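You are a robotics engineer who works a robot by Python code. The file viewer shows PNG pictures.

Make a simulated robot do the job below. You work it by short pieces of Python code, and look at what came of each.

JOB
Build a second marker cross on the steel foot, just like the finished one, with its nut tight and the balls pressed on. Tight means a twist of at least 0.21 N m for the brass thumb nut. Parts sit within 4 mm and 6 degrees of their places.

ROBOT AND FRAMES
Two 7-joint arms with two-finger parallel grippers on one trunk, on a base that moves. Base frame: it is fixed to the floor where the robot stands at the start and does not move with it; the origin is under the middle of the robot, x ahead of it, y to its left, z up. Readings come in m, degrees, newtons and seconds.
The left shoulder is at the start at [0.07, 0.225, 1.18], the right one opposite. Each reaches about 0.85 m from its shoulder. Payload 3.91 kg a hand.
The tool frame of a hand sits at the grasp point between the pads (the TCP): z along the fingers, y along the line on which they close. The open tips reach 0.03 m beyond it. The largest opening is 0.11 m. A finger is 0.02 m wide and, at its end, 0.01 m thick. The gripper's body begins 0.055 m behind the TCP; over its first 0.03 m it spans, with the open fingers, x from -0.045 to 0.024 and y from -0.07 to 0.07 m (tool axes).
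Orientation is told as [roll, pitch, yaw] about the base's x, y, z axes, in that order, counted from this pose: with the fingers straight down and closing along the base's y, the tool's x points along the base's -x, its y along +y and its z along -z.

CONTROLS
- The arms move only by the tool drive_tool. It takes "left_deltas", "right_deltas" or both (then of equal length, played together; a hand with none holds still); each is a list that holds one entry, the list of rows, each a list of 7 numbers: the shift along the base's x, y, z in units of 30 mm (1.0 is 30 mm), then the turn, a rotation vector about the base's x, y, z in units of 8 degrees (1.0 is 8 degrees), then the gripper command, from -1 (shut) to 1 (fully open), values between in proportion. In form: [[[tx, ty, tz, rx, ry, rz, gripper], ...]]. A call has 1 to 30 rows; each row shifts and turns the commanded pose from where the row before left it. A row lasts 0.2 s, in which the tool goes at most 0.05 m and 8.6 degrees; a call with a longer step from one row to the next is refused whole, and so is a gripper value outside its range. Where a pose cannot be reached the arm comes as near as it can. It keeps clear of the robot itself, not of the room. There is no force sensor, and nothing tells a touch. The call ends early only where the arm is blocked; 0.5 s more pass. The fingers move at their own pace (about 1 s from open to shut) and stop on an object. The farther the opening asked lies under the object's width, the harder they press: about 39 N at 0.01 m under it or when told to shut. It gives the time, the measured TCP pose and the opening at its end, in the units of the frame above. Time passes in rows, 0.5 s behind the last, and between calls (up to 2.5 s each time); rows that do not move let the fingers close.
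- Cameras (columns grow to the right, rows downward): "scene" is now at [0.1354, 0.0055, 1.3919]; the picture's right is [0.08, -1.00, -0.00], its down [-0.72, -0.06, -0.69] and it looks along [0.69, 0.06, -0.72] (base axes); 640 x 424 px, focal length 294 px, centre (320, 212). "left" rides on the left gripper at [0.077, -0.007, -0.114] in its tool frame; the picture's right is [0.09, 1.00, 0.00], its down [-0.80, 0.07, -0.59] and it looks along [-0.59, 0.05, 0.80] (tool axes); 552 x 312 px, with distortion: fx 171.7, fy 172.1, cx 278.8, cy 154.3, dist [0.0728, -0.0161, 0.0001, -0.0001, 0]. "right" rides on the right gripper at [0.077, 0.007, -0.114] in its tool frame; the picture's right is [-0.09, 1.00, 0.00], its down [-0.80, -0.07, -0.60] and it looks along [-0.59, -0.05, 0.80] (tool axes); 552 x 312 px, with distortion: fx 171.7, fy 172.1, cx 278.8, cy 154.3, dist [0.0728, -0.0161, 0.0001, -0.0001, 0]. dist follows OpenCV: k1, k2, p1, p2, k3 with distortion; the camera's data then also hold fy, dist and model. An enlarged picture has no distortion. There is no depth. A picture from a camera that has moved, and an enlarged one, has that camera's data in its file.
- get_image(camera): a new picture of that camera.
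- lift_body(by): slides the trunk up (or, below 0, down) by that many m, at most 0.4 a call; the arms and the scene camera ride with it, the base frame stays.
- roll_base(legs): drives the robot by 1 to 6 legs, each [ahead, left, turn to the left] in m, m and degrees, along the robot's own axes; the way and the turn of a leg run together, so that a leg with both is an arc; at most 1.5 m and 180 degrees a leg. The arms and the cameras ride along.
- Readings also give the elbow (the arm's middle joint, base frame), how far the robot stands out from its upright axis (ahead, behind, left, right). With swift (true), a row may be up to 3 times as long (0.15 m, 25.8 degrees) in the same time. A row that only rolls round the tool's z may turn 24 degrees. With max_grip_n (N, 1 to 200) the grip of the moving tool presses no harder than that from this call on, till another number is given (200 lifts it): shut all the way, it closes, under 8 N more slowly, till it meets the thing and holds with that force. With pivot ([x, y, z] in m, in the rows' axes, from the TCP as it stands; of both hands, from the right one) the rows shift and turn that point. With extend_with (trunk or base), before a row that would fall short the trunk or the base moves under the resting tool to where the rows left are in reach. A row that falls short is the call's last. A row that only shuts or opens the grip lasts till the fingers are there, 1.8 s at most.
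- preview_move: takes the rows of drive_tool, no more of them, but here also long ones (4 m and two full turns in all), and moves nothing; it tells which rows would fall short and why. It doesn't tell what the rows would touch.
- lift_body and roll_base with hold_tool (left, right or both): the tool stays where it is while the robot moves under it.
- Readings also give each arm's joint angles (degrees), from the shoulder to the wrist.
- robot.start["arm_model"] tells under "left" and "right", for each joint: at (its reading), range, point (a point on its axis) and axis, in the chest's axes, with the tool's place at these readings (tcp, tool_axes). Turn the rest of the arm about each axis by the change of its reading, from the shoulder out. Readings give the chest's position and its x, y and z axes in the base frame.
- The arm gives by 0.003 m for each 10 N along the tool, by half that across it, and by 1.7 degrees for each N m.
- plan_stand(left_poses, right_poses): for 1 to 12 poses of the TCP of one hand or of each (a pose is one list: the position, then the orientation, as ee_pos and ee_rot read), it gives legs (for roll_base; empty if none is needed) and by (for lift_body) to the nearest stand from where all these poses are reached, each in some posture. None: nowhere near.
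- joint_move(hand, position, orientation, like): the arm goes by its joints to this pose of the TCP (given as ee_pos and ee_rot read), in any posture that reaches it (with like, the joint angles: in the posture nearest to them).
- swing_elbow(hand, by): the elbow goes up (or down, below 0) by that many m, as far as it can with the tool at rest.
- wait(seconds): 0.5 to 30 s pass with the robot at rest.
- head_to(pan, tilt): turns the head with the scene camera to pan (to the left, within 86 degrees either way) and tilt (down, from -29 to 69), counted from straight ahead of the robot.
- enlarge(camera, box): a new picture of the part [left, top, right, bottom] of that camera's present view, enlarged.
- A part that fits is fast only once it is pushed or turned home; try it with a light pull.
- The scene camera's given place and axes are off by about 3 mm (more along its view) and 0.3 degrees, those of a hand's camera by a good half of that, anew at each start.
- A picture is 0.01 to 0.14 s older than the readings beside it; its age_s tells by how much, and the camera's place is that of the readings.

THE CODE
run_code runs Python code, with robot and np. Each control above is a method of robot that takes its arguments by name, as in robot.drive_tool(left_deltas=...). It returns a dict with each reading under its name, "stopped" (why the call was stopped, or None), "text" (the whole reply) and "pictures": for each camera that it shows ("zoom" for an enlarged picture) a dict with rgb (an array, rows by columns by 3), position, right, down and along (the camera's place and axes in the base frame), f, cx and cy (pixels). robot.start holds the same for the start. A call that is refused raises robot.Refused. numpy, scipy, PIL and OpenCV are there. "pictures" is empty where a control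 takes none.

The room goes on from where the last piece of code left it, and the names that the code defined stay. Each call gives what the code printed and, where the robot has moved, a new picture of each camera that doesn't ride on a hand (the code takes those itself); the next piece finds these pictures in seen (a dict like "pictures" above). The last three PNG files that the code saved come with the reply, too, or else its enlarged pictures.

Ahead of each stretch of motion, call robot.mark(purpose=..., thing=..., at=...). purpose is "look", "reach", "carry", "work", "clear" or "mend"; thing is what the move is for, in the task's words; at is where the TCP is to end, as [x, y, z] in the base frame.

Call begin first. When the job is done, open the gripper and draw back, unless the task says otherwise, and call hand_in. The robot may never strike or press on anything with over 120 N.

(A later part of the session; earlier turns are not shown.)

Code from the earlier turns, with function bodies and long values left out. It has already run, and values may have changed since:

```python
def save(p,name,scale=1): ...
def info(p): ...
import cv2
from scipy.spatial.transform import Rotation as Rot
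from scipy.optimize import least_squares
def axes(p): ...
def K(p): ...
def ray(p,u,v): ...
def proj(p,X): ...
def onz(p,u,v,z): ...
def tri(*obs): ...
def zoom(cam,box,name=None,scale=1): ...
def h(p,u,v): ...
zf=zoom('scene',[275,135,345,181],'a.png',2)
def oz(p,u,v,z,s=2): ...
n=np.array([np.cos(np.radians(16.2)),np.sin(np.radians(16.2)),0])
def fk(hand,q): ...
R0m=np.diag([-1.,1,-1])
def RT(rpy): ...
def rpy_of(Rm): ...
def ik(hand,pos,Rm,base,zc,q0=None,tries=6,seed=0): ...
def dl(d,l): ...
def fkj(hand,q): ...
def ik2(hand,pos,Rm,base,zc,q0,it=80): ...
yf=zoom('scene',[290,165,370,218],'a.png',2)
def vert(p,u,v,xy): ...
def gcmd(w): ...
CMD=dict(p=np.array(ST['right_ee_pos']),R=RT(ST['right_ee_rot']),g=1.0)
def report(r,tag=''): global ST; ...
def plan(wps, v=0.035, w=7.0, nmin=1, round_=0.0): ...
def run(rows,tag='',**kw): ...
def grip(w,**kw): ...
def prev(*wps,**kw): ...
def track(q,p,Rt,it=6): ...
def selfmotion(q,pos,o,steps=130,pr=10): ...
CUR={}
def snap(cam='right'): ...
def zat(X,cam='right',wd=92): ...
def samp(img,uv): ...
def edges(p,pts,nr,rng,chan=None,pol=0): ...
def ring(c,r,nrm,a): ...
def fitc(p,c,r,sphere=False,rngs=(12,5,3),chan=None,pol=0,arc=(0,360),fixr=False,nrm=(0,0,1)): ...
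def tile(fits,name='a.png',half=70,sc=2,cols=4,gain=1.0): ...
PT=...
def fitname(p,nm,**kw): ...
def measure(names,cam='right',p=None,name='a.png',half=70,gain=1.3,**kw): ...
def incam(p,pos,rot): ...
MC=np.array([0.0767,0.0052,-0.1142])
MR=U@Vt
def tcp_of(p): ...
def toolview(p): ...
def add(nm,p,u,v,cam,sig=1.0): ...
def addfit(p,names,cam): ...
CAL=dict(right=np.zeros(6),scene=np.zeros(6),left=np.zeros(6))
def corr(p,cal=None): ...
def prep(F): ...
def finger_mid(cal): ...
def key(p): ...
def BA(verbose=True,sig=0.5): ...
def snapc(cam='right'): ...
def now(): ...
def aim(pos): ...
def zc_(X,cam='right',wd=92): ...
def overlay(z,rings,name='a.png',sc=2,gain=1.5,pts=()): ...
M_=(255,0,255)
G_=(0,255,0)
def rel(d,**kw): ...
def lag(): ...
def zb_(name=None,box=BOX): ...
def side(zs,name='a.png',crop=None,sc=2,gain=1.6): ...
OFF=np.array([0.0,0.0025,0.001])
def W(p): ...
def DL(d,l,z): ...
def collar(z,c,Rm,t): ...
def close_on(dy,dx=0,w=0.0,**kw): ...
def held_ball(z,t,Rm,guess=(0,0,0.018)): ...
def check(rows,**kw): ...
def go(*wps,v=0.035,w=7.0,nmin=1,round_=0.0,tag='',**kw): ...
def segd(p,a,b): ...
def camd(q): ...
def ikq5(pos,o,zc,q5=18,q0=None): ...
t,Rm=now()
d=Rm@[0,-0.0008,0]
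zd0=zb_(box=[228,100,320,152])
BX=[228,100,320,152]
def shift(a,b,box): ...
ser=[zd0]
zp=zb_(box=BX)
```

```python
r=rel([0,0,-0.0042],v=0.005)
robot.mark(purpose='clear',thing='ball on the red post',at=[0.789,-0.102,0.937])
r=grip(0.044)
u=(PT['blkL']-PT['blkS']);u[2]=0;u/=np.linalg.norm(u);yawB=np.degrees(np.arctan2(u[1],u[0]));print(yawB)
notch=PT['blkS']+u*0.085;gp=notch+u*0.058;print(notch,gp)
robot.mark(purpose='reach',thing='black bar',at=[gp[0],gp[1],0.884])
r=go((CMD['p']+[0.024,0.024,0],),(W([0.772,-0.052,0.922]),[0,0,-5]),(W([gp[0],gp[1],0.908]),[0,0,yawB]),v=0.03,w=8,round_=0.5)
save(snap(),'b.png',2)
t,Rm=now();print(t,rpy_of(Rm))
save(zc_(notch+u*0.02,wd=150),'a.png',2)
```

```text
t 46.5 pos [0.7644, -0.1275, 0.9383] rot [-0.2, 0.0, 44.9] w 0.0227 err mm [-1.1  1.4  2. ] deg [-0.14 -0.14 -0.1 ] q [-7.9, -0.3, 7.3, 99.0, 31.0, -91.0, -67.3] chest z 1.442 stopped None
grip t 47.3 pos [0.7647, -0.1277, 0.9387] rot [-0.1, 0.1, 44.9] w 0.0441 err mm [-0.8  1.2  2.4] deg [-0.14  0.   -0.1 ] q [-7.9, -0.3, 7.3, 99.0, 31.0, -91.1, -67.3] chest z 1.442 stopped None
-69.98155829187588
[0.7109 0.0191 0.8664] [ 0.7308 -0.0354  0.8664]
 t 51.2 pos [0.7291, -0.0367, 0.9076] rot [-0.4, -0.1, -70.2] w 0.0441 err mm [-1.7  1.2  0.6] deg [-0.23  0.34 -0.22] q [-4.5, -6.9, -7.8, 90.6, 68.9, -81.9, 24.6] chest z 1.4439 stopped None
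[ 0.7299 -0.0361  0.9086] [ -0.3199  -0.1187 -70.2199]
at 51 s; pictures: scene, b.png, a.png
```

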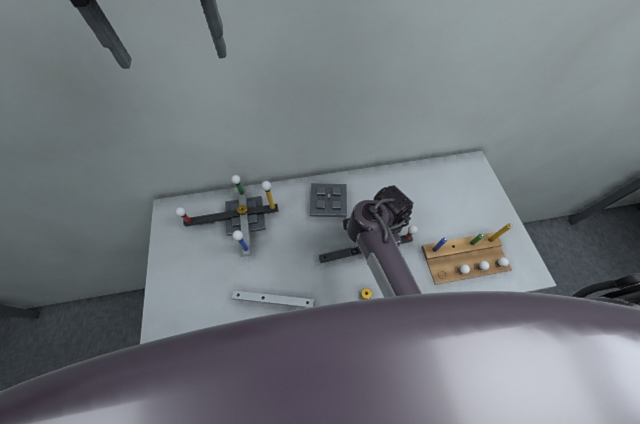

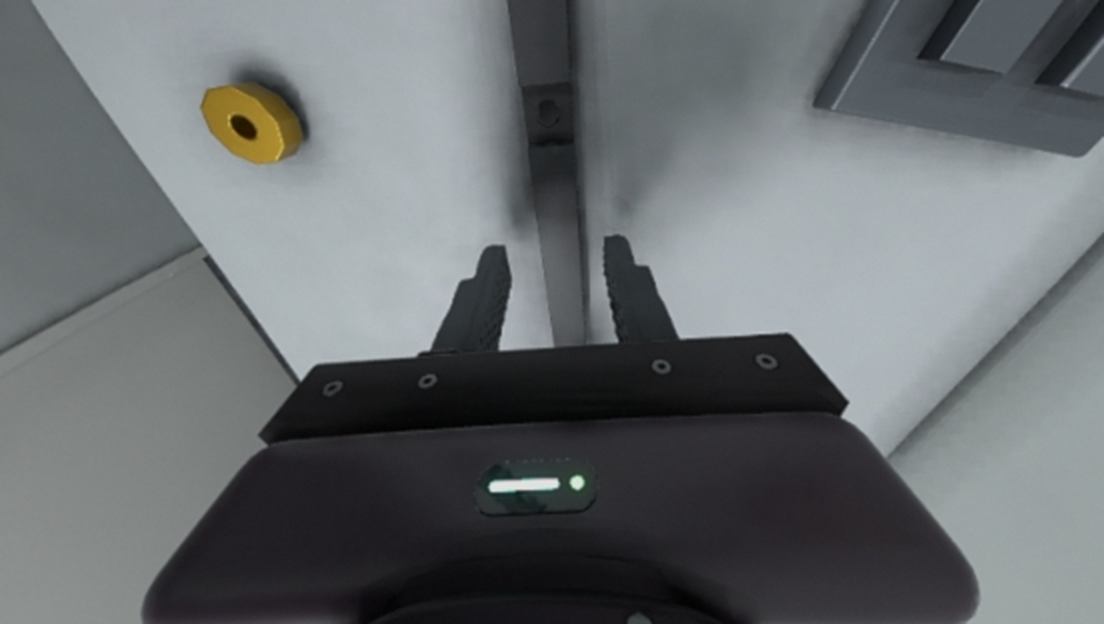

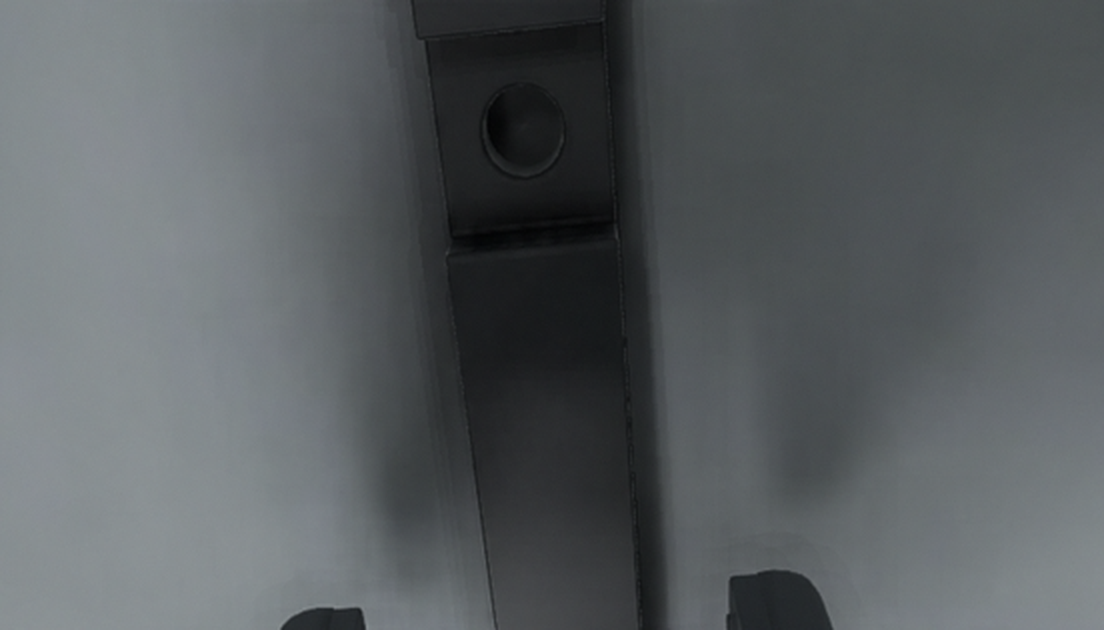

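```python
def fitline(p,a,b,rng=10,chan=(1,1,1),pol=0,n_=30,zpl=None):
    a=np.array(a,float);b=np.array(b,float);P=a+np.linspace(0,1,n_)[:,None]*(b-a);uv=proj(p,P);tg=uv[-1]-uv[0];nr=np.array([tg[1],-tg[0]]);nr/=np.linalg.norm(nr)
    H,Wd=p['rgb'].shape[:2];ins=(uv[:,0]>3)&(uv[:,0]<Wd-3)&(uv[:,1]>3)&(uv[:,1]<H-3)
    E,g,ok=edges(p,uv,np.tile(nr,(n_,1)),rng,chan,pol);ok&=ins
    Q=np.array([onz(p,*e,zz) for e,zz in zip(E[ok],P[ok,2])]);e1=(b-a)/np.linalg.norm(b-a);e2=np.cross([0,0,1],e1)
    s_=(Q-a)@e1*1000;w_=(Q-a)@e2*1000
    f=least_squares(lambda x:x[0]+x[1]*s_-w_,[np.median(w_),0],loss='cauchy',f_scale=0.1)
    Lg=np.linalg.norm(b-a)*1000
    return a+e2*f.x[0]/1000,b+e2*(f.x[0]+f.x[1]*Lg)/1000,float(np.median(np.abs(f.fun)))
z=zc_(notch+u*0.02,wd=150);v_=np.cross([0,0,1],u);n0=notch.copy();n0[2]=0.866
for s in (-1,1):
    a,b,m=fitline(z,n0+u*0.014+s*v_*0.01,n0+u*0.05+s*v_*0.01,rng=9);print(Rm.T@(a-t),Rm.T@(b-t),m)
z=zc_([*notch[:2],0.858]);Fh=fitc(z,[*notch[:2],0.858],0.0048,rngs=(12,4,3));print(Fh['c'],Rm.T@(Fh['c']-t),Fh['r'],Fh['mad'])
overlay(z,[(Fh['c'],Fh['r'],M_)],gain=2.5)
Fn=fitname(zc_(PT['nut']),'nut',rngs=(14,4,3));print('nut',Fn['c'],Fn['r'],Fn['mad'])
```

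```text
[ 0.0444 -0.0079  0.0425] [ 0.0084 -0.008   0.0426] 0.03515710430283159
[0.0445 0.0117 0.0424] [0.0085 0.0113 0.0425] 0.10320693709970881
[0.7124 0.0177 0.858 ] [0.0567 0.002  0.0505] 0.004516487631220674 0.035853797158519995
nut [ 0.5981 -0.0183  0.8665] 0.004428850605724038 0.06650826858739833
at 51 s; pictures: a.png
```

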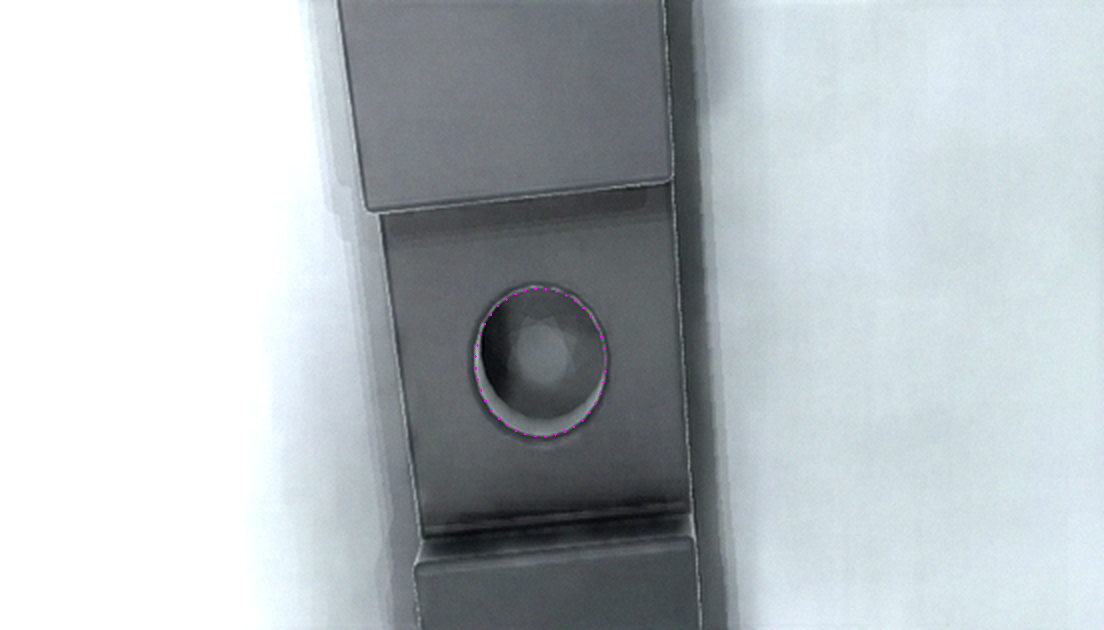

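```python
Rfix=Rot.from_rotvec(np.radians([0.2,-0.25,0])).as_matrix()@CMD['R']
r=go((CMD['p']+Rm@[0,0.0016,0]+[0,0,-0.024],Rfix),v=0.015)
r=grip(0.0)
t,Rm=now();print(t,rpy_of(Rm))
z=zc_([*notch[:2],0.858]);Fh=fitc(z,t+Rm@[0.0567,0,0.0262],0.0046,rngs=(12,4,3));HOLE=Rm.T@(Fh['c']-t);print(Fh['c'],HOLE,Fh['r'],Fh['mad'])
zg0=zb_(box=[215,20,335,88])
def pv(*wps,**kw):
    rows=plan(wps,**kw);print(len(rows),check(rows))
Fc0=np.array([0.8675,0.1048]);yF=4.5
uF=np.array([np.cos(np.radians(yF+90)),np.sin(np.radians(yF+90)),0])
fin=np.r_[Fc0,0]+uF*HOLE[0];print(fin)
pv((CMD['p']+[0,0,0.03],),(W([0.765,0.02,0.928]),[0,0,0]),(W([0.845,0.085,0.932]),[0,0,80]),(W([0.871,0.11,0.932]),[0,0,yF+90]),(W([fin[0],fin[1],0.932]),),v=0.03,w=8,round_=0.5)
```

```text
t 52.9 pos [0.7298, -0.0384, 0.8837] rot [0.2, 0.3, -69.9] w 0.0441 err mm [-2.5 -1.1  0.7] deg [0.15 0.16 0.08] q [-8.2, -7.4, -3.7, 90.3, 44.5, -79.1, 44.5] chest z 1.4438 stopped None
grip t 54.4 pos [0.7315, -0.0364, 0.8842] rot [0.2, 0.2, -70.0] w 0.0196 err mm [-0.8  0.9  1.2] deg [ 0.06  0.13 -0.02] q [-8.1, -7.3, -3.8, 90.3, 44.6, -79.1, 44.5] chest z 1.4438 stopped None
[ 0.7325 -0.037   0.8848] [  0.0974   0.1268 -70.068 ]
[0.7128 0.0173 0.8587] [0.0577 0.     0.0262] 0.0045206157350284396 0.041183430506841034
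[0.863  0.1623 0.    ]
25 every row is in reach
at 54 s; pictures: scene, 218_zoom.png, 219_zoom.png
```

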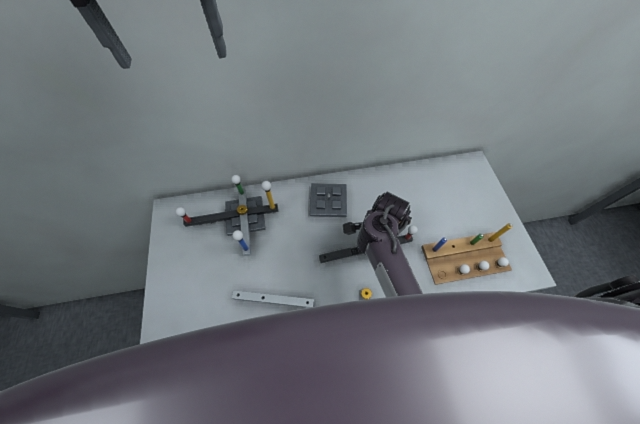

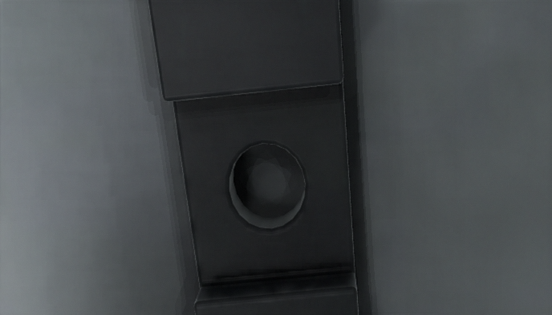

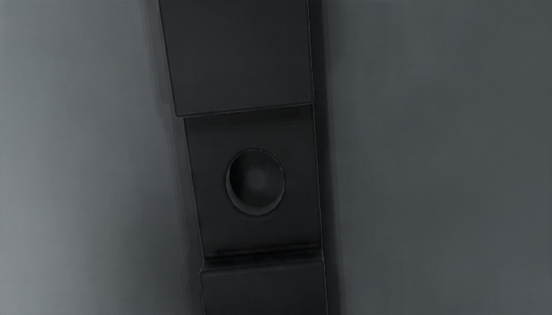

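```python
yf['cam']='scene';zf['cam']='scene';yfc,zfc=corr(yf),corr(zf)
cs=[tri(h(zfc,*a),h(yfc,*b))[0] for a,b in [((254,582),(309,673)),((938,584),(932,686)),((935,198),(922,176)),((299,197),(333,163))]]
cs=np.array(cs);print(cs.mean(0),np.degrees(np.arctan2(*((cs[2]-cs[1])+(cs[3]-cs[0]))[[1,0]])),np.degrees(np.arctan2(*((cs[0]-cs[1])+(cs[3]-cs[2]))[[1,0]])))
print('stud top',vert(yfc,627/2,343/2,cs.mean(0)[:2]))
Fc0=cs.mean(0)[:2];fin=np.r_[Fc0,0]+uF*HOLE[0]
def poses(rows):
    p,Rr=CMD['p'].copy(),CMD['R'].copy();out=[]
    for rw in rows:
        p=p+np.array(rw[:3])*0.03;Rr=Rot.from_rotvec(np.radians(np.array(rw[3:6])*8)).as_matrix()@Rr;out.append((p+OFF,Rr))
    return out
wps=[(CMD['p']+[0,0,0.03],),(W([0.765,0.02,0.928]),[0,0,0]),(W([0.848,0.08,0.932]),[0,0,80]),(W([0.869,0.105,0.932]),[0,0,yF+90]),(W([fin[0],fin[1],0.932]),)]
rows=plan(wps,0.03,8,1,0.5)
for p,Rr in poses(rows):
    e1=p+Rr@[-0.113,0,0.034];e2=p+Rr@[0.158,0,0.034]
    dm=lambda X:segd(np.r_[X[:2],0],np.r_[e1[:2],0],np.r_[e2[:2],0])[0]
    print(p.round(3),'wall',round(0.972-e1@n,3),'myellow',round(dm(PT['myellow']),3),'mblue',round(dm(PT['mblue']),3),'rack blue',round(dm(PT['blue']),3),'stud',round(dm(Fc0),3),round(e1[2],3))
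```

```text
[0.8675 0.1053 0.8654] 4.611281713869843 94.58610037917101
stud top [0.8675 0.1054 0.89  ]
[ 0.732 -0.035  0.898] wall 0.271 myellow 0.202 mblue 0.2 rack blue 0.07 stud 0.175 0.863
[ 0.734 -0.032  0.914] wall 0.263 myellow 0.206 mblue 0.2 rack blue 0.078 stud 0.177 0.88
[ 0.737 -0.026  0.916] wall 0.242 myellow 0.22 mblue 0.205 rack blue 0.099 stud 0.179 0.882
[ 0.741 -0.02   0.918] wall 0.222 myellow 0.235 mblue 0.213 rack blue 0.121 stud 0.177 0.884
[ 0.745 -0.014  0.919] wall 0.203 myellow 0.249 mblue 0.224 rack blue 0.144 stud 0.171 0.885
[ 0.749 -0.008  0.921] wall 0.185 myellow 0.259 mblue 0.237 rack blue 0.166 stud 0.161 0.887
[ 0.752 -0.001  0.923] wall 0.168 myellow 0.264 mblue 0.251 rack blue 0.186 stud 0.147 0.889
[0.756 0.005 0.924] wall 0.152 myellow 0.264 mblue 0.266 rack blue 0.202 stud 0.131 0.89
[0.76  0.011 0.926] wall 0.139 myellow 0.259 mblue 0.281 rack blue 0.214 stud 0.113 0.892
[0.764 0.018 0.927] wall 0.127 myellow 0.249 mblue 0.291 rack blue 0.22 stud 0.093 0.893
[0.77  0.024 0.928] wall 0.115 myellow 0.237 mblue 0.296 rack blue 0.222 stud 0.073 0.894
[0.778 0.03  0.929] wall 0.103 myellow 0.222 mblue 0.299 rack blue 0.216 stud 0.054 0.895
[0.787 0.036 0.929] wall 0.094 myellow 0.205 mblue 0.298 rack blue 0.204 stud 0.036 0.895
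[0.795 0.042 0.929] wall 0.087 myellow 0.187 mblue 0.294 rack blue 0.185 stud 0.021 0.895
[0.803 0.048 0.93 ] wall 0.082 myellow 0.17 mblue 0.288 rack blue 0.165 stud 0.008 0.896
[0.812 0.054 0.93 ] wall 0.079 myellow 0.153 mblue 0.278 rack blue 0.148 stud 0.003 0.896
[0.82  0.06  0.931] wall 0.077 myellow 0.138 mblue 0.266 rack blue 0.136 stud 0.01 0.897
[0.828 0.066 0.931] wall 0.078 myellow 0.123 mblue 0.254 rack blue 0.13 stud 0.015 0.897
[0.836 0.072 0.931] wall 0.08 myellow 0.109 mblue 0.242 rack blue 0.133 stud 0.017 0.897
[0.845 0.078 0.932] wall 0.084 myellow 0.096 mblue 0.23 rack blue 0.145 stud 0.016 0.898
[0.855 0.088 0.932] wall 0.085 myellow 0.083 mblue 0.218 rack blue 0.169 stud 0.011 0.898
[0.866 0.103 0.932] wall 0.086 myellow 0.068 mblue 0.207 rack blue 0.201 stud 0.002 0.898
[0.867 0.128 0.932] wall 0.081 myellow 0.051 mblue 0.194 rack blue 0.224 stud 0.001 0.898
[0.864 0.151 0.932] wall 0.077 myellow 0.043 mblue 0.184 rack blue 0.241 stud 0.0 0.898
[0.863 0.163 0.932] wall 0.075 myellow 0.042 mblue 0.18 rack blue 0.25 stud 0.0 0.898
at 54 s; pictures: none, as the robot has not moved
```

```python
yF=4.6
robot.mark(purpose='carry',thing='black bar',at=[fin[0],fin[1],0.900])
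wps=[(CMD['p']+[0,0,0.034],),(W([0.765,0.02,0.934]),[0,0,0]),(W([0.848,0.08,0.938]),[0,0,80]),(W([0.869,0.105,0.937]),[0,0,yF+90]),(W([fin[0],fin[1],0.934]),)]
r=go(*wps,v=0.03,w=8,round_=0.5)
t,Rm=now();print(t,rpy_of(Rm))
zg1=zb_(box=[215,20,335,88]);print('bar shift in hand px',shift(zg0,zg1,(190,90,330,260)))
save(CUR['right'],'b.png',2)
z=zc_(t+Rm@(HOLE+[0,0,0.02]),wd=130);save(z,'a.png',2)
```

```text
t 59.9 pos [0.863, 0.1603, 0.9334] rot [0.2, 0.2, 94.5] w 0.0196 err mm [ 0.  -0.   0.4] deg [-0.22  0.18 -0.1 ] q [30.4, -6.4, -16.8, 51.2, -20.4, -81.5, -40.6] chest z 1.443 stopped None
[0.8606 0.1587 0.9318] [ 0.094   0.1827 94.4071]
bar shift in hand px [-13.13   2.46]
at 60 s; pictures: scene, b.png, a.png
```

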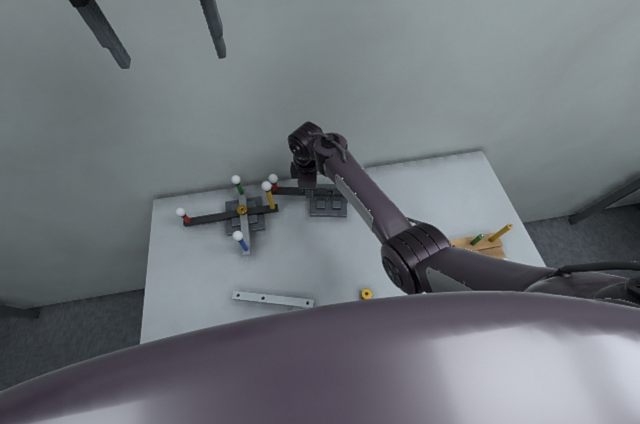

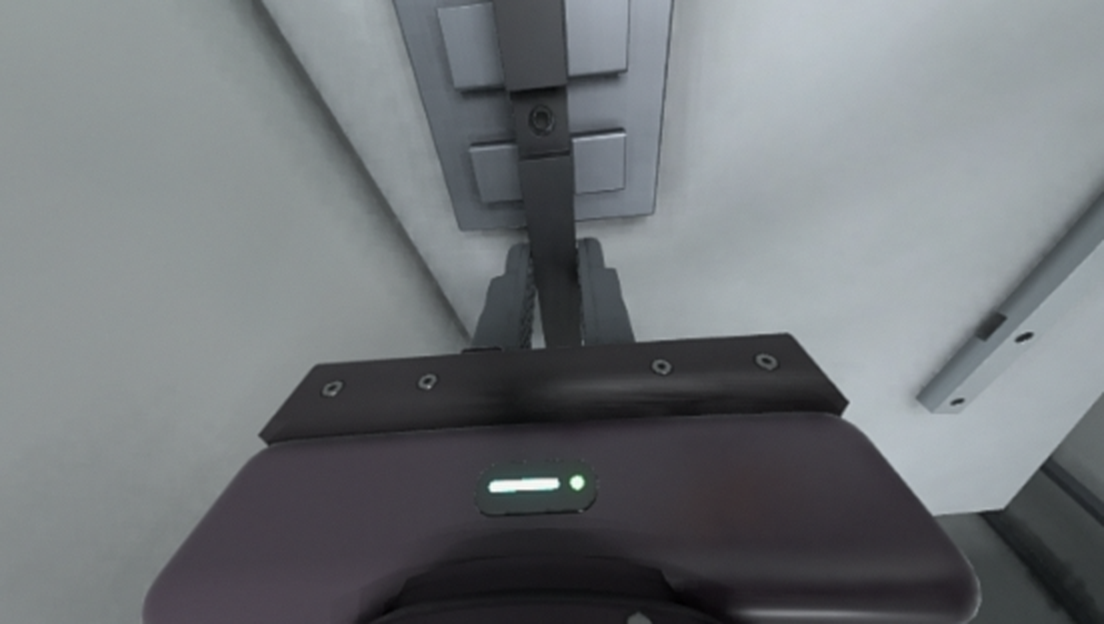

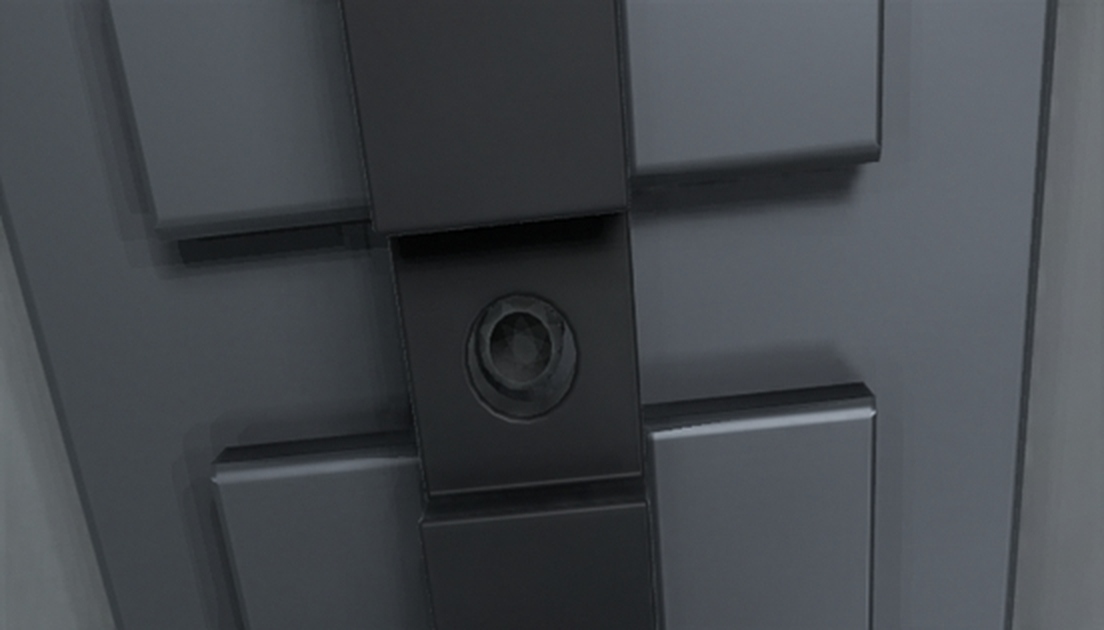

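```python
def tv_(z):
    # the same picture with its camera given in the tool frame, turned so that z is up (x = -tool x, y = tool y)
    x=CAL['right'];q=dict(z);q['position']=R0m@(MC+x[:3]@MR/1000);A=Rot.from_rotvec(np.radians(x[3:])).as_matrix().T@MR
    q['right'],q['down'],q['along']=A@R0m;return q
zz=zc_(t+Rm@(HOLE+[0,0,0.01]));q=tv_(zz)
Fh=fitc(q,[-0.0577,0,-0.0262],0.0046,rngs=(4,3,2),arc=(-110,110));print('hole',Fh['c'],Fh['r'],Fh['mad'])
zs=-(0.9340-0.890)
Fs_=fitc(q,onz(q,*proj(q,onz(tv_(z),520/2,347/2,zs)),zs),0.003,rngs=(4,3,2),chan=(1,1,1),pol=1);print('stud',Fs_['c'],Fs_['r'],Fs_['mad'])
overlay(q,[(Fh['c'],Fh['r'],M_),(Fs_['c'],Fs_['r'],G_)],gain=2.5,sc=3)
zw=tv_(zc_(t+Rm@(HOLE+[0,0,0.02]),wd=200));zb=-(0.934-0.876)
for s in (-1,1):
    print('bar',*fitline(zw,[-0.095,s*0.01,-0.0182],[-0.07,s*0.01,-0.0182],rng=6),*fitline(zw,[-0.044,s*0.01,-0.0182],[-0.015,s*0.01,-0.0182],rng=6))
    print('blocks',*fitline(zw,[-0.091,s*0.036,zb],[-0.071,s*0.036,zb],rng=6),*fitline(zw,[-0.044,s*0.036,zb],[-0.024,s*0.036,zb],rng=6))
    print('foot',*fitline(zw,[-0.10,s*0.055,zb-0.011],[-0.01,s*0.055,zb-0.011],rng=6))
save(zw,'b.png',2)
```

```text
hole [-0.0575 -0.0001 -0.0262] 0.004570036353784565 0.050780640667345445
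stud [-0.056 -0.001 -0.044] 0.0029601065118792136 0.001862653570662065
bar [-0.095  -0.0098 -0.0182] [-0.07   -0.0099 -0.0182] 0.04449024060819262 [-0.044  -0.0099 -0.0182] [-0.015  -0.0098 -0.0182] 0.03762896595923358
blocks [-0.091  -0.0361 -0.058 ] [-0.071  -0.0361 -0.058 ] 0.027682045844213188 [-0.044  -0.0361 -0.058 ] [-0.024  -0.0362 -0.058 ] 0.04082140178824517
foot [-0.1    -0.0554 -0.069 ] [-0.01   -0.0551 -0.069 ] 0.02432155208684983
bar [-0.095   0.0103 -0.0182] [-0.07    0.0104 -0.0182] 0.027685520208612147 [-0.044   0.0106 -0.0182] [-0.015   0.0094 -0.0182] 0.1412884527955629
blocks [-0.091  0.035 -0.058] [-0.071   0.0343 -0.058 ] 0.027861943614530427 [-0.044   0.0345 -0.058 ] [-0.024   0.0346 -0.058 ] 0.021767548527594993
foot [-0.1     0.0536 -0.069 ] [-0.01    0.0538 -0.069 ] 0.021475301614241493
at 60 s; pictures: a.png, b.png
```

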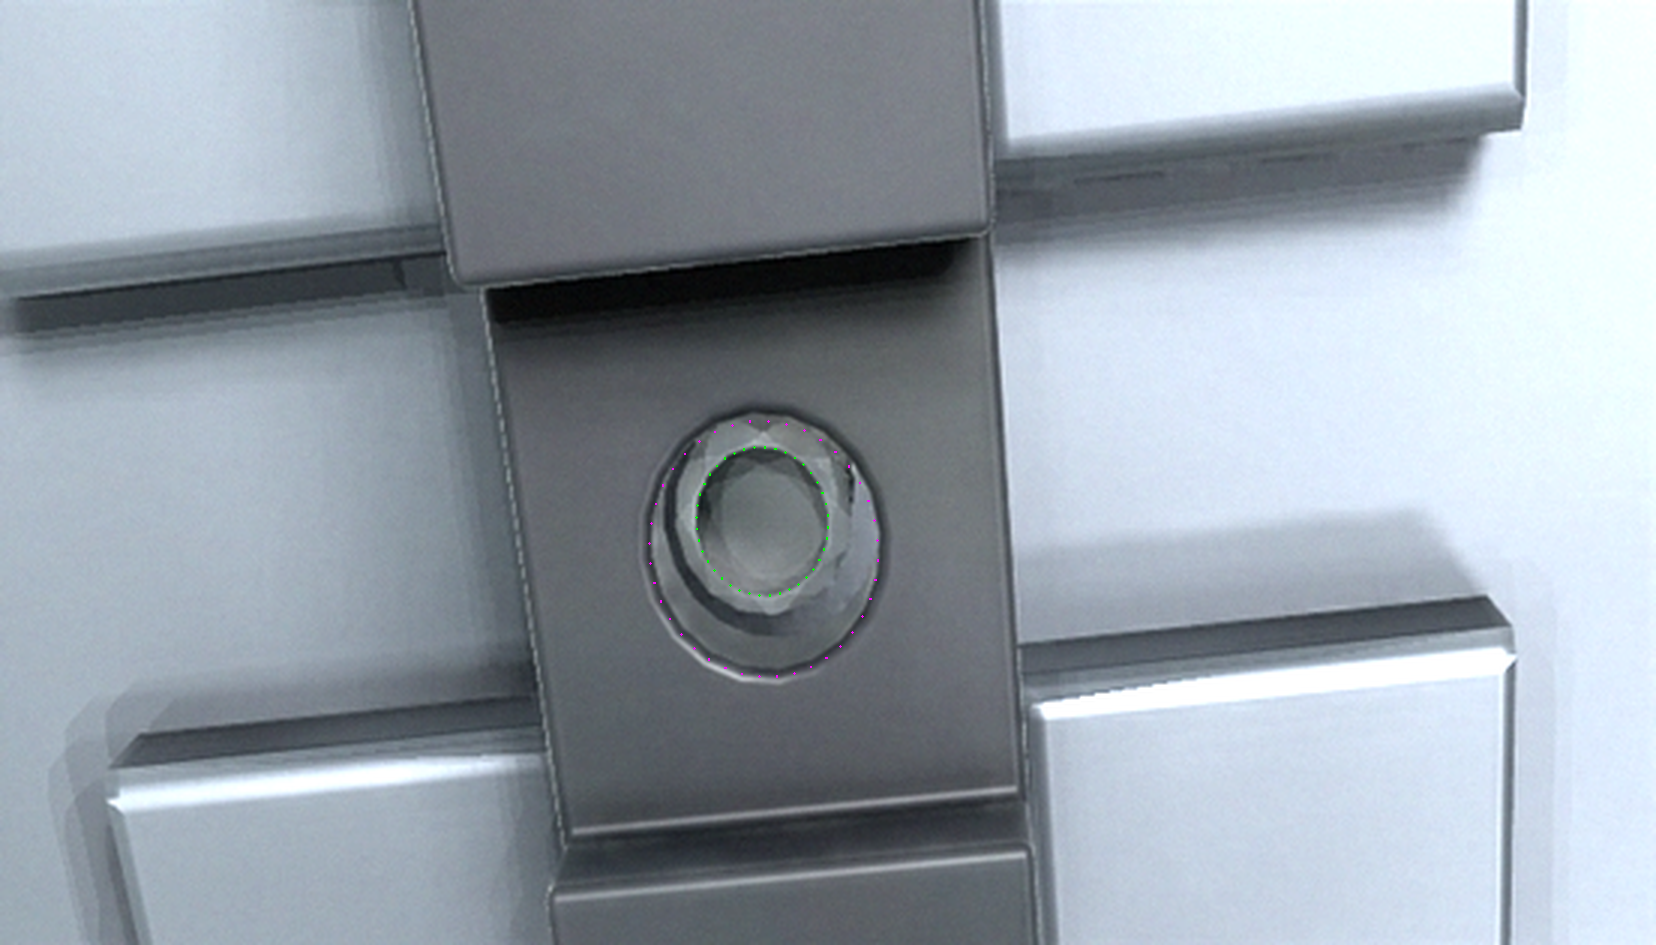

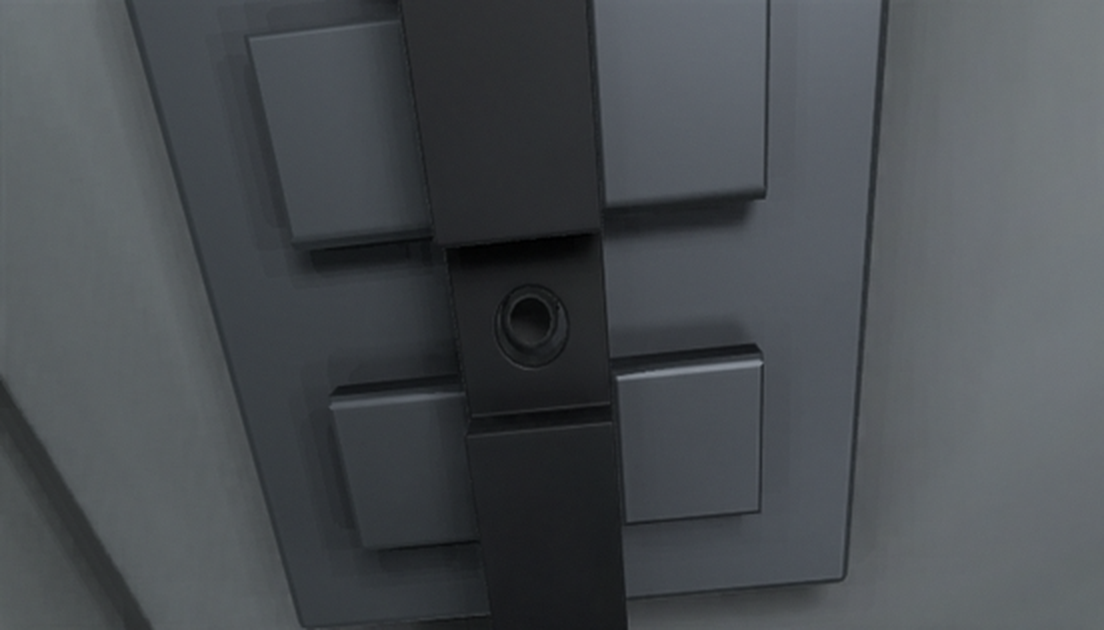

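```python
def fl2base(v): return CMD['R']@R0m@np.array(v,float)
r=rel(fl2base([0.0015,-0.0009,0])+[0,0,-0.007],v=0.005)
t,Rm=now();q=tv_(zc_(t+Rm@(HOLE+[0,0,0.01])))
Fh=fitc(q,[-0.0575,0,-0.0262],0.0046,rngs=(4,3,2),arc=(-110,110));print('hole',Fh['c'],Fh['r'],Fh['mad'])
Fs_=fitc(q,[-0.0575,0,zs+0.007],0.003,rngs=(7,3,2),chan=(1,1,1),pol=1);print('stud',Fs_['c'],Fs_['r'],Fs_['mad'])
overlay(q,[(Fh['c'],Fh['r'],M_),(Fs_['c'],Fs_['r'],G_)],gain=2.5,sc=2)
```

```text
t 61.5 pos [0.8624, 0.1603, 0.9263] rot [0.1, 0.2, 94.5] w 0.0196 err mm [-1.3 -1.6  0.3] deg [-0.21  0.08 -0.1 ] q [30.8, -6.4, -17.3, 49.7, -20.0, -80.2, -40.6] chest z 1.443 stopped None
hole [-0.0574 -0.0001 -0.0262] 0.004547009256891381 0.04701289463893943
stud [-0.0573 -0.0005 -0.037 ] 0.0029498841834597585 0.025664122365921305
at 62 s; pictures: scene, a.png
```

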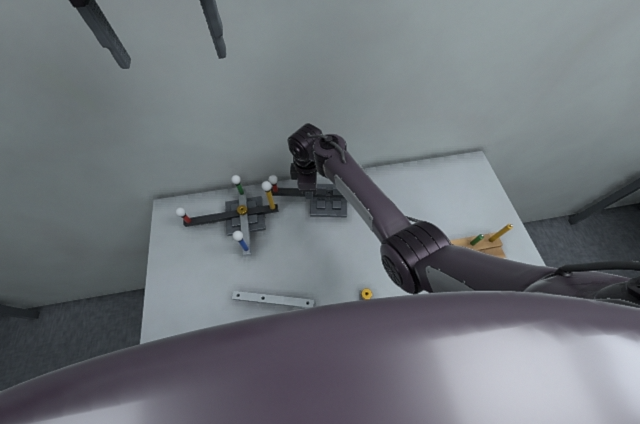

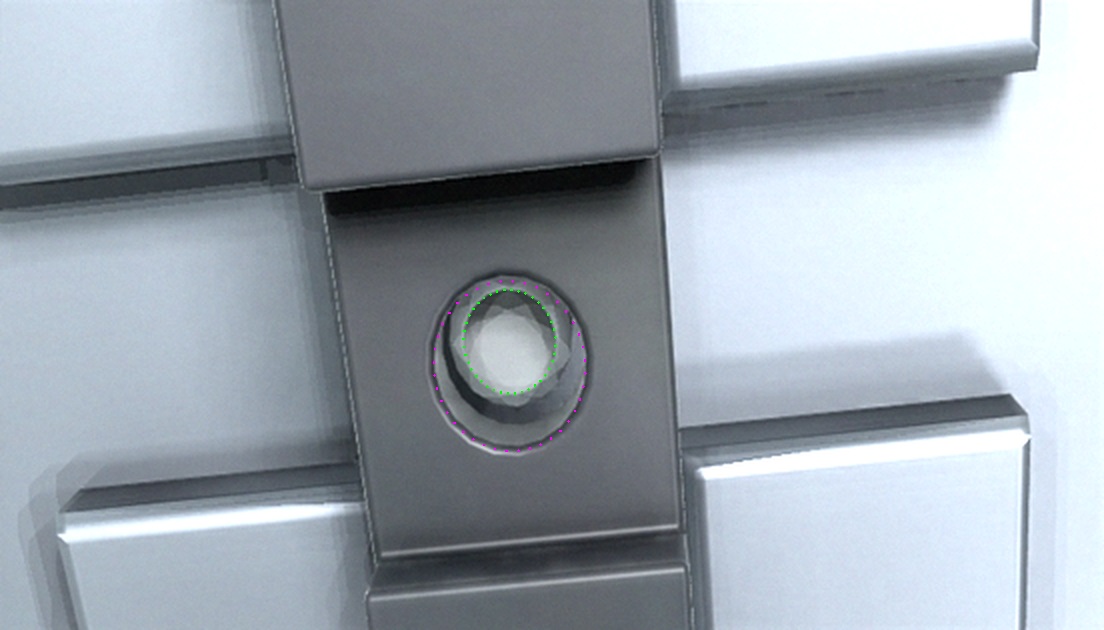

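```python
d=fl2base([0.0001,-0.0004,0])
r=go((CMD['p']+d+[0,0,-0.003],),(CMD['p']+d+[0,0,-0.0275],),v=0.006);print(lag())
t,Rm=now();q=tv_(zc_(t+Rm@(HOLE+[0,0,0.0]),wd=150));overlay(q,[],gain=2.0)
q=tv_(zc_(t+Rm@(HOLE+[0,0,0.0]),wd=260));overlay(q,[],gain=1.5,name='b.png')
for s in (-1,1):
    print('blocks',*fitline(q,[-0.091,s*0.036,-0.0242],[-0.071,s*0.036,-0.0242],rng=6),*fitline(q,[-0.044,s*0.036,-0.0242],[-0.024,s*0.036,-0.0242],rng=6))
    print('foot',*fitline(q,[-0.10,s*0.055,-0.035],[-0.01,s*0.055,-0.035],rng=6))
```

```text
t 63.0 pos [0.8629, 0.1608, 0.9014] rot [0.1, 0.2, 94.6] w 0.0196 err mm [-1.2 -1.2  2.9] deg [-0.21  0.08 -0.  ] q [33.0, -6.6, -19.0, 42.2, -18.3, -74.6, -41.4] chest z 1.443 stopped None
[-2.3871 -0.3507  2.8394]
blocks [-0.091  -0.0345 -0.0242] [-0.071  -0.0345 -0.0242] 0.03370250133110053 [-0.044  -0.0346 -0.0242] [-0.024  -0.0349 -0.0242] 0.04399632405261156
foot [-0.1    -0.0536 -0.035 ] [-0.01   -0.0535 -0.035 ] 0.03358567805241863
blocks [-0.091   0.0353 -0.0242] [-0.071   0.0353 -0.0242] 0.028164143812875575 [-0.044   0.0354 -0.0242] [-0.024   0.0354 -0.0242] 0.049827888794855335
foot [-0.1     0.0533 -0.035 ] [-0.01    0.0536 -0.035 ] 0.08385088063295743
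at 63 s; pictures: scene, a.png, b.png
```

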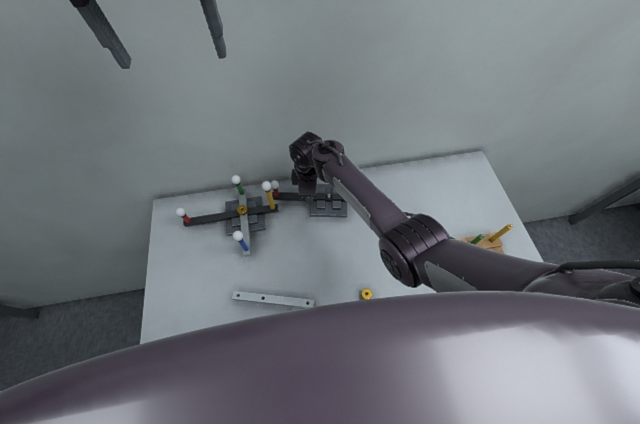

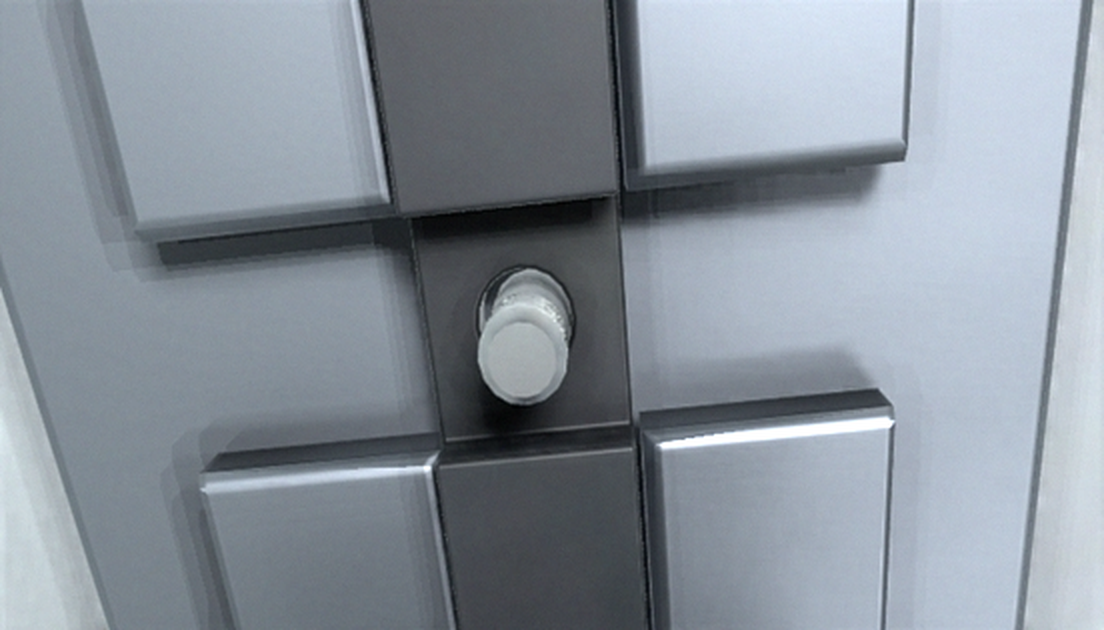

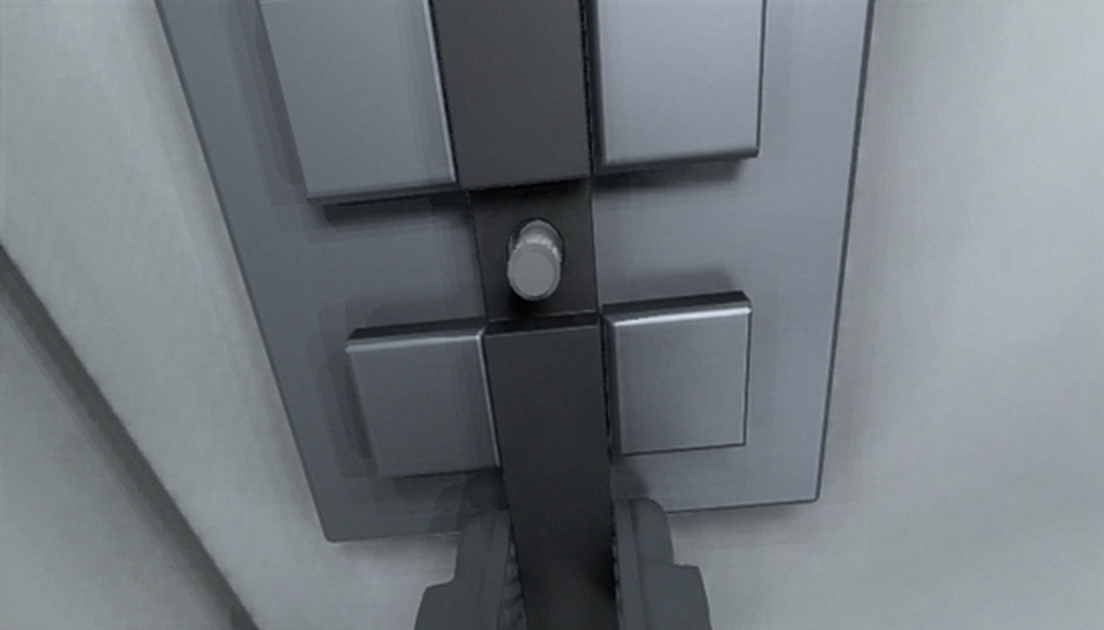

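```python
robot.mark(purpose='clear',thing='black bar',at=[0.863,0.163,0.94])
zk0=zb_(box=[215,20,335,88])
r=run([[0,0,0.002/0.03,0,0,0,CMD['g']],[0,0,0,0,0,0,gcmd(0.042)]])
zk1=zb_(box=[215,20,335,88]);side([zk0,zk1],crop=(130,0,410,315),gain=2,name='b.png')
ug=PT['greyL']-PT['greyS'];ug[2]=0;ug/=np.linalg.norm(ug);yawG=np.degrees(np.arctan2(-ug[1],-ug[0]));gp=PT['greyM']+ug*0.052;print(yawG,gp)
robot.mark(purpose='reach',thing='grey bar',at=[gp[0],gp[1],0.884])
r=go((CMD['p']+[0,0,0.04],),(W([0.62,0.18,0.945]),[0,0,yawG]),(W([gp[0],gp[1],0.925]),),v=0.04,round_=0.6)
t,Rm=now();print(t,rpy_of(Rm));save(CUR['right'],'c.png',2)
Fs=[]
for nm,rr in (('greyL',0.0044),('greyM',0.0048)):
    z=zc_(PT[nm]);F=fitc(z,[*PT[nm][:2],0.866],rr,chan=(1,1,1),pol=1,rngs=(14,5,3));Fs.append(F);print(nm,F['c'],Rm.T@(F['c']-t),F['r'],F['mad'])
tile(Fs,half=110,gain=1.2)
```

```text
t 63.8 pos [0.8628, 0.1609, 0.9001] rot [0.0, 0.2, 94.5] w 0.0425 err mm [-1.3 -1.1 -0.4] deg [-0.2  -0.02 -0.1 ] q [32.8, -6.5, -19.0, 42.5, -18.4, -74.7, -41.4] chest z 1.4424 stopped None
89.89973321582049 [0.5574 0.1938 0.8654]
 t 67.2 pos [0.5555, 0.1913, 0.9245] rot [0.1, 0.1, 90.1] w 0.0425 err mm [-1.9  0.   0.5] deg [-0.1  0.1  0.2] q [-3.3, 4.5, -50.9, 94.4, -12.9, -88.9, -10.4] chest z 1.4427 stopped None
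[0.5546 0.1917 0.9244] [-0.0021  0.1426 90.1463]
greyL [0.5568 0.13   0.866 ] [ 0.0616 -0.0021  0.0586] 0.004402477748313522 0.0605469286701692
greyM [0.5568 0.2438 0.866 ] [-0.0522 -0.0023  0.0583] 0.00478066406495338 0.0563333398069239
at 67 s; pictures: scene, b.png, c.png, a.png
```

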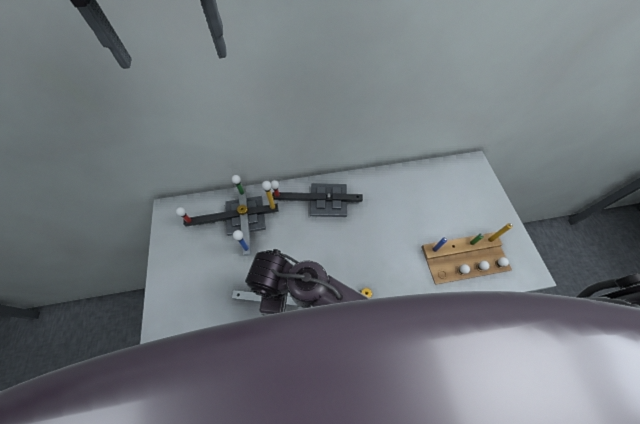

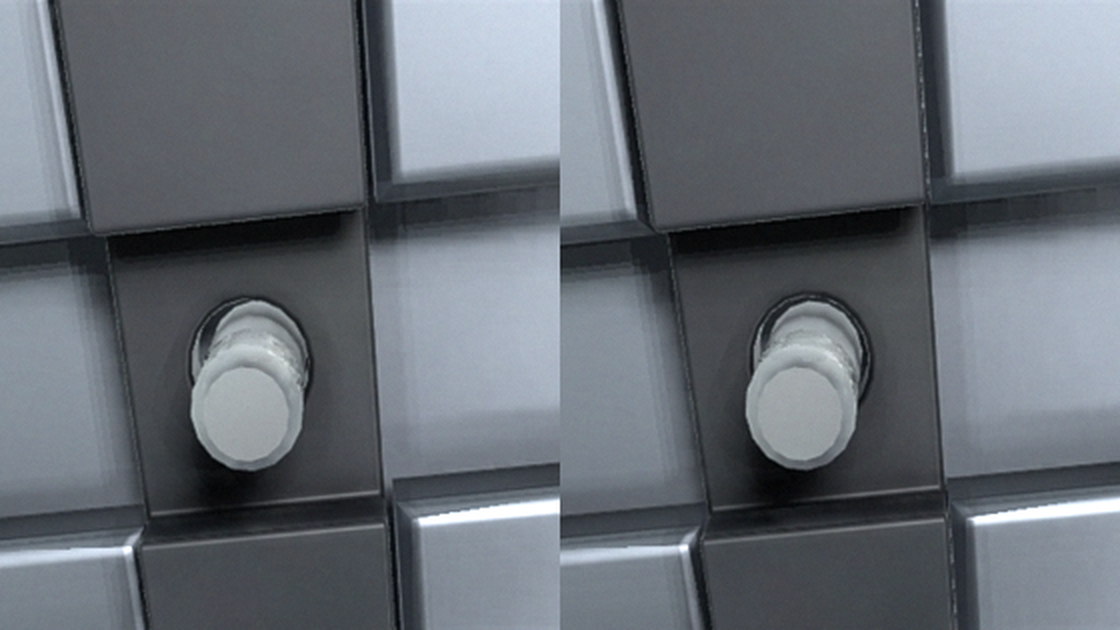

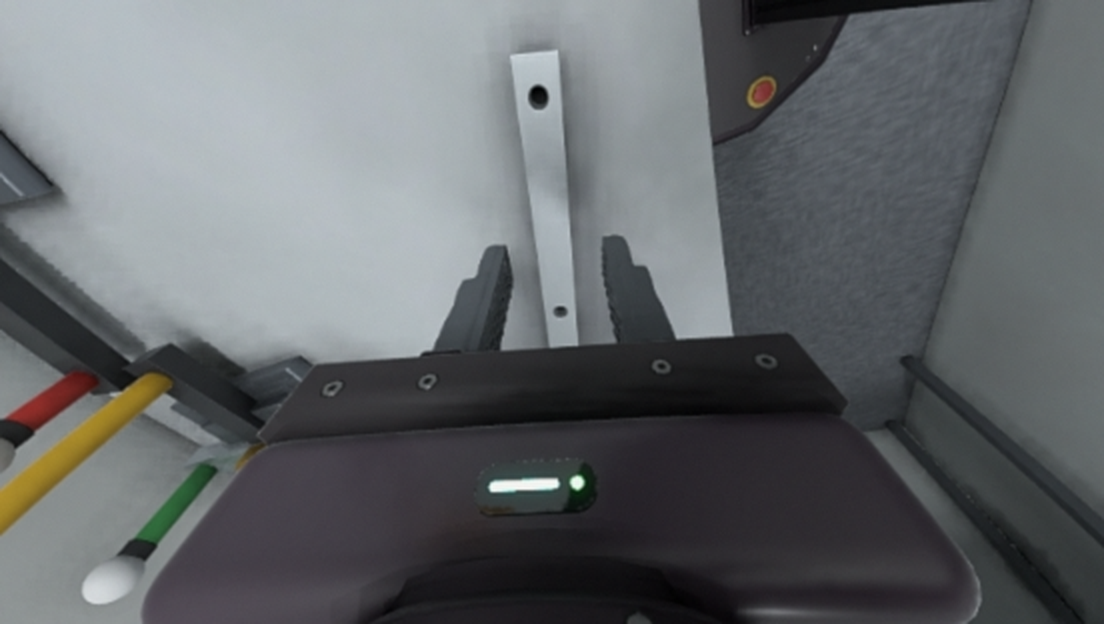

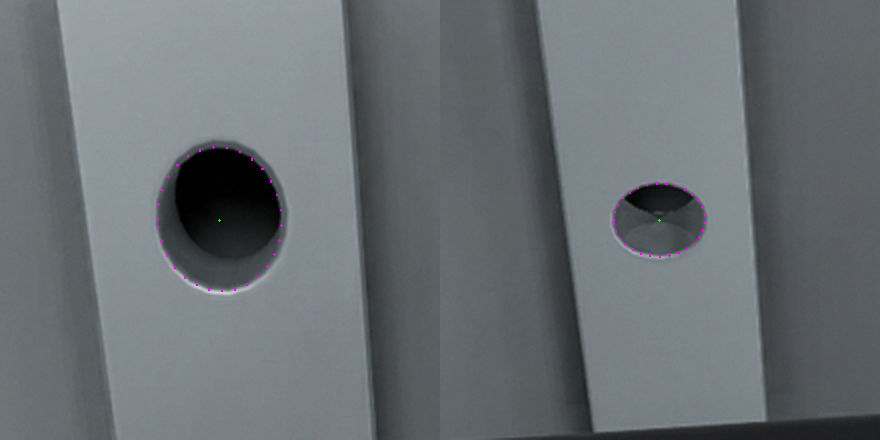

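```python
r=rel(Rm@[0,-0.0022,0]+[0,0,-0.0415],v=0.02)
r=grip(0.0)
t,Rm=now();print(t,rpy_of(Rm))
q=tv_(zc_(t+Rm@[0.062,0,0.0185]))
Fg=fitc(q,[-0.062,0,-0.0185],0.0047,rngs=(10,3,2),chan=(1,1,1),pol=1);print(Fg['c'],Fg['r'],Fg['mad'])
overlay(q,[(Fg['c'],Fg['r'],M_)],gain=1.2,sc=2)
qw=tv_(zc_(t+Rm@[0.035,0,0.0185],wd=220))
for s in (-1,1): print('bar',*fitline(qw,[-0.072,s*0.01,-0.0185],[-0.015,s*0.01,-0.0185],rng=5))
print('end',*fitline(q,[-0.077,-0.008,-0.0185],[-0.077,0.008,-0.0185],rng=10))
save(qw,'b.png',2)
```

```text
t 68.2 pos [0.559, 0.1911, 0.8833] rot [0.1, 0.1, 90.1] w 0.0426 err mm [-0.6 -0.2  0.8] deg [-0.1  0.1  0.2] q [-1.4, 4.6, -52.1, 86.9, -12.1, -82.2, -10.0] chest z 1.4427 stopped None
grip t 69.5 pos [0.5589, 0.1915, 0.8832] rot [0.2, 0.1, 89.8] w 0.0192 err mm [-0.7  0.2  0.7] deg [-0.1  0.2 -0.1] q [-1.4, 4.5, -51.9, 86.7, -12.1, -82.2, -9.9] chest z 1.4427 stopped None
[0.5568 0.1912 0.885 ] [ 0.0212  0.0981 89.9117]
[-0.0619 -0.0003 -0.0185] 0.004663150459760632 0.038526910295948014
bar [-0.072  -0.0099 -0.0185] [-0.015  -0.0099 -0.0185] 0.019432669908465428
bar [-0.072   0.0094 -0.0185] [-0.015   0.0098 -0.0185] 0.04258384195385831
end [-0.0776 -0.008  -0.0185] [-0.0767  0.008  -0.0185] 0.06561268966675127
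at 70 s; pictures: scene, a.png, b.png
```

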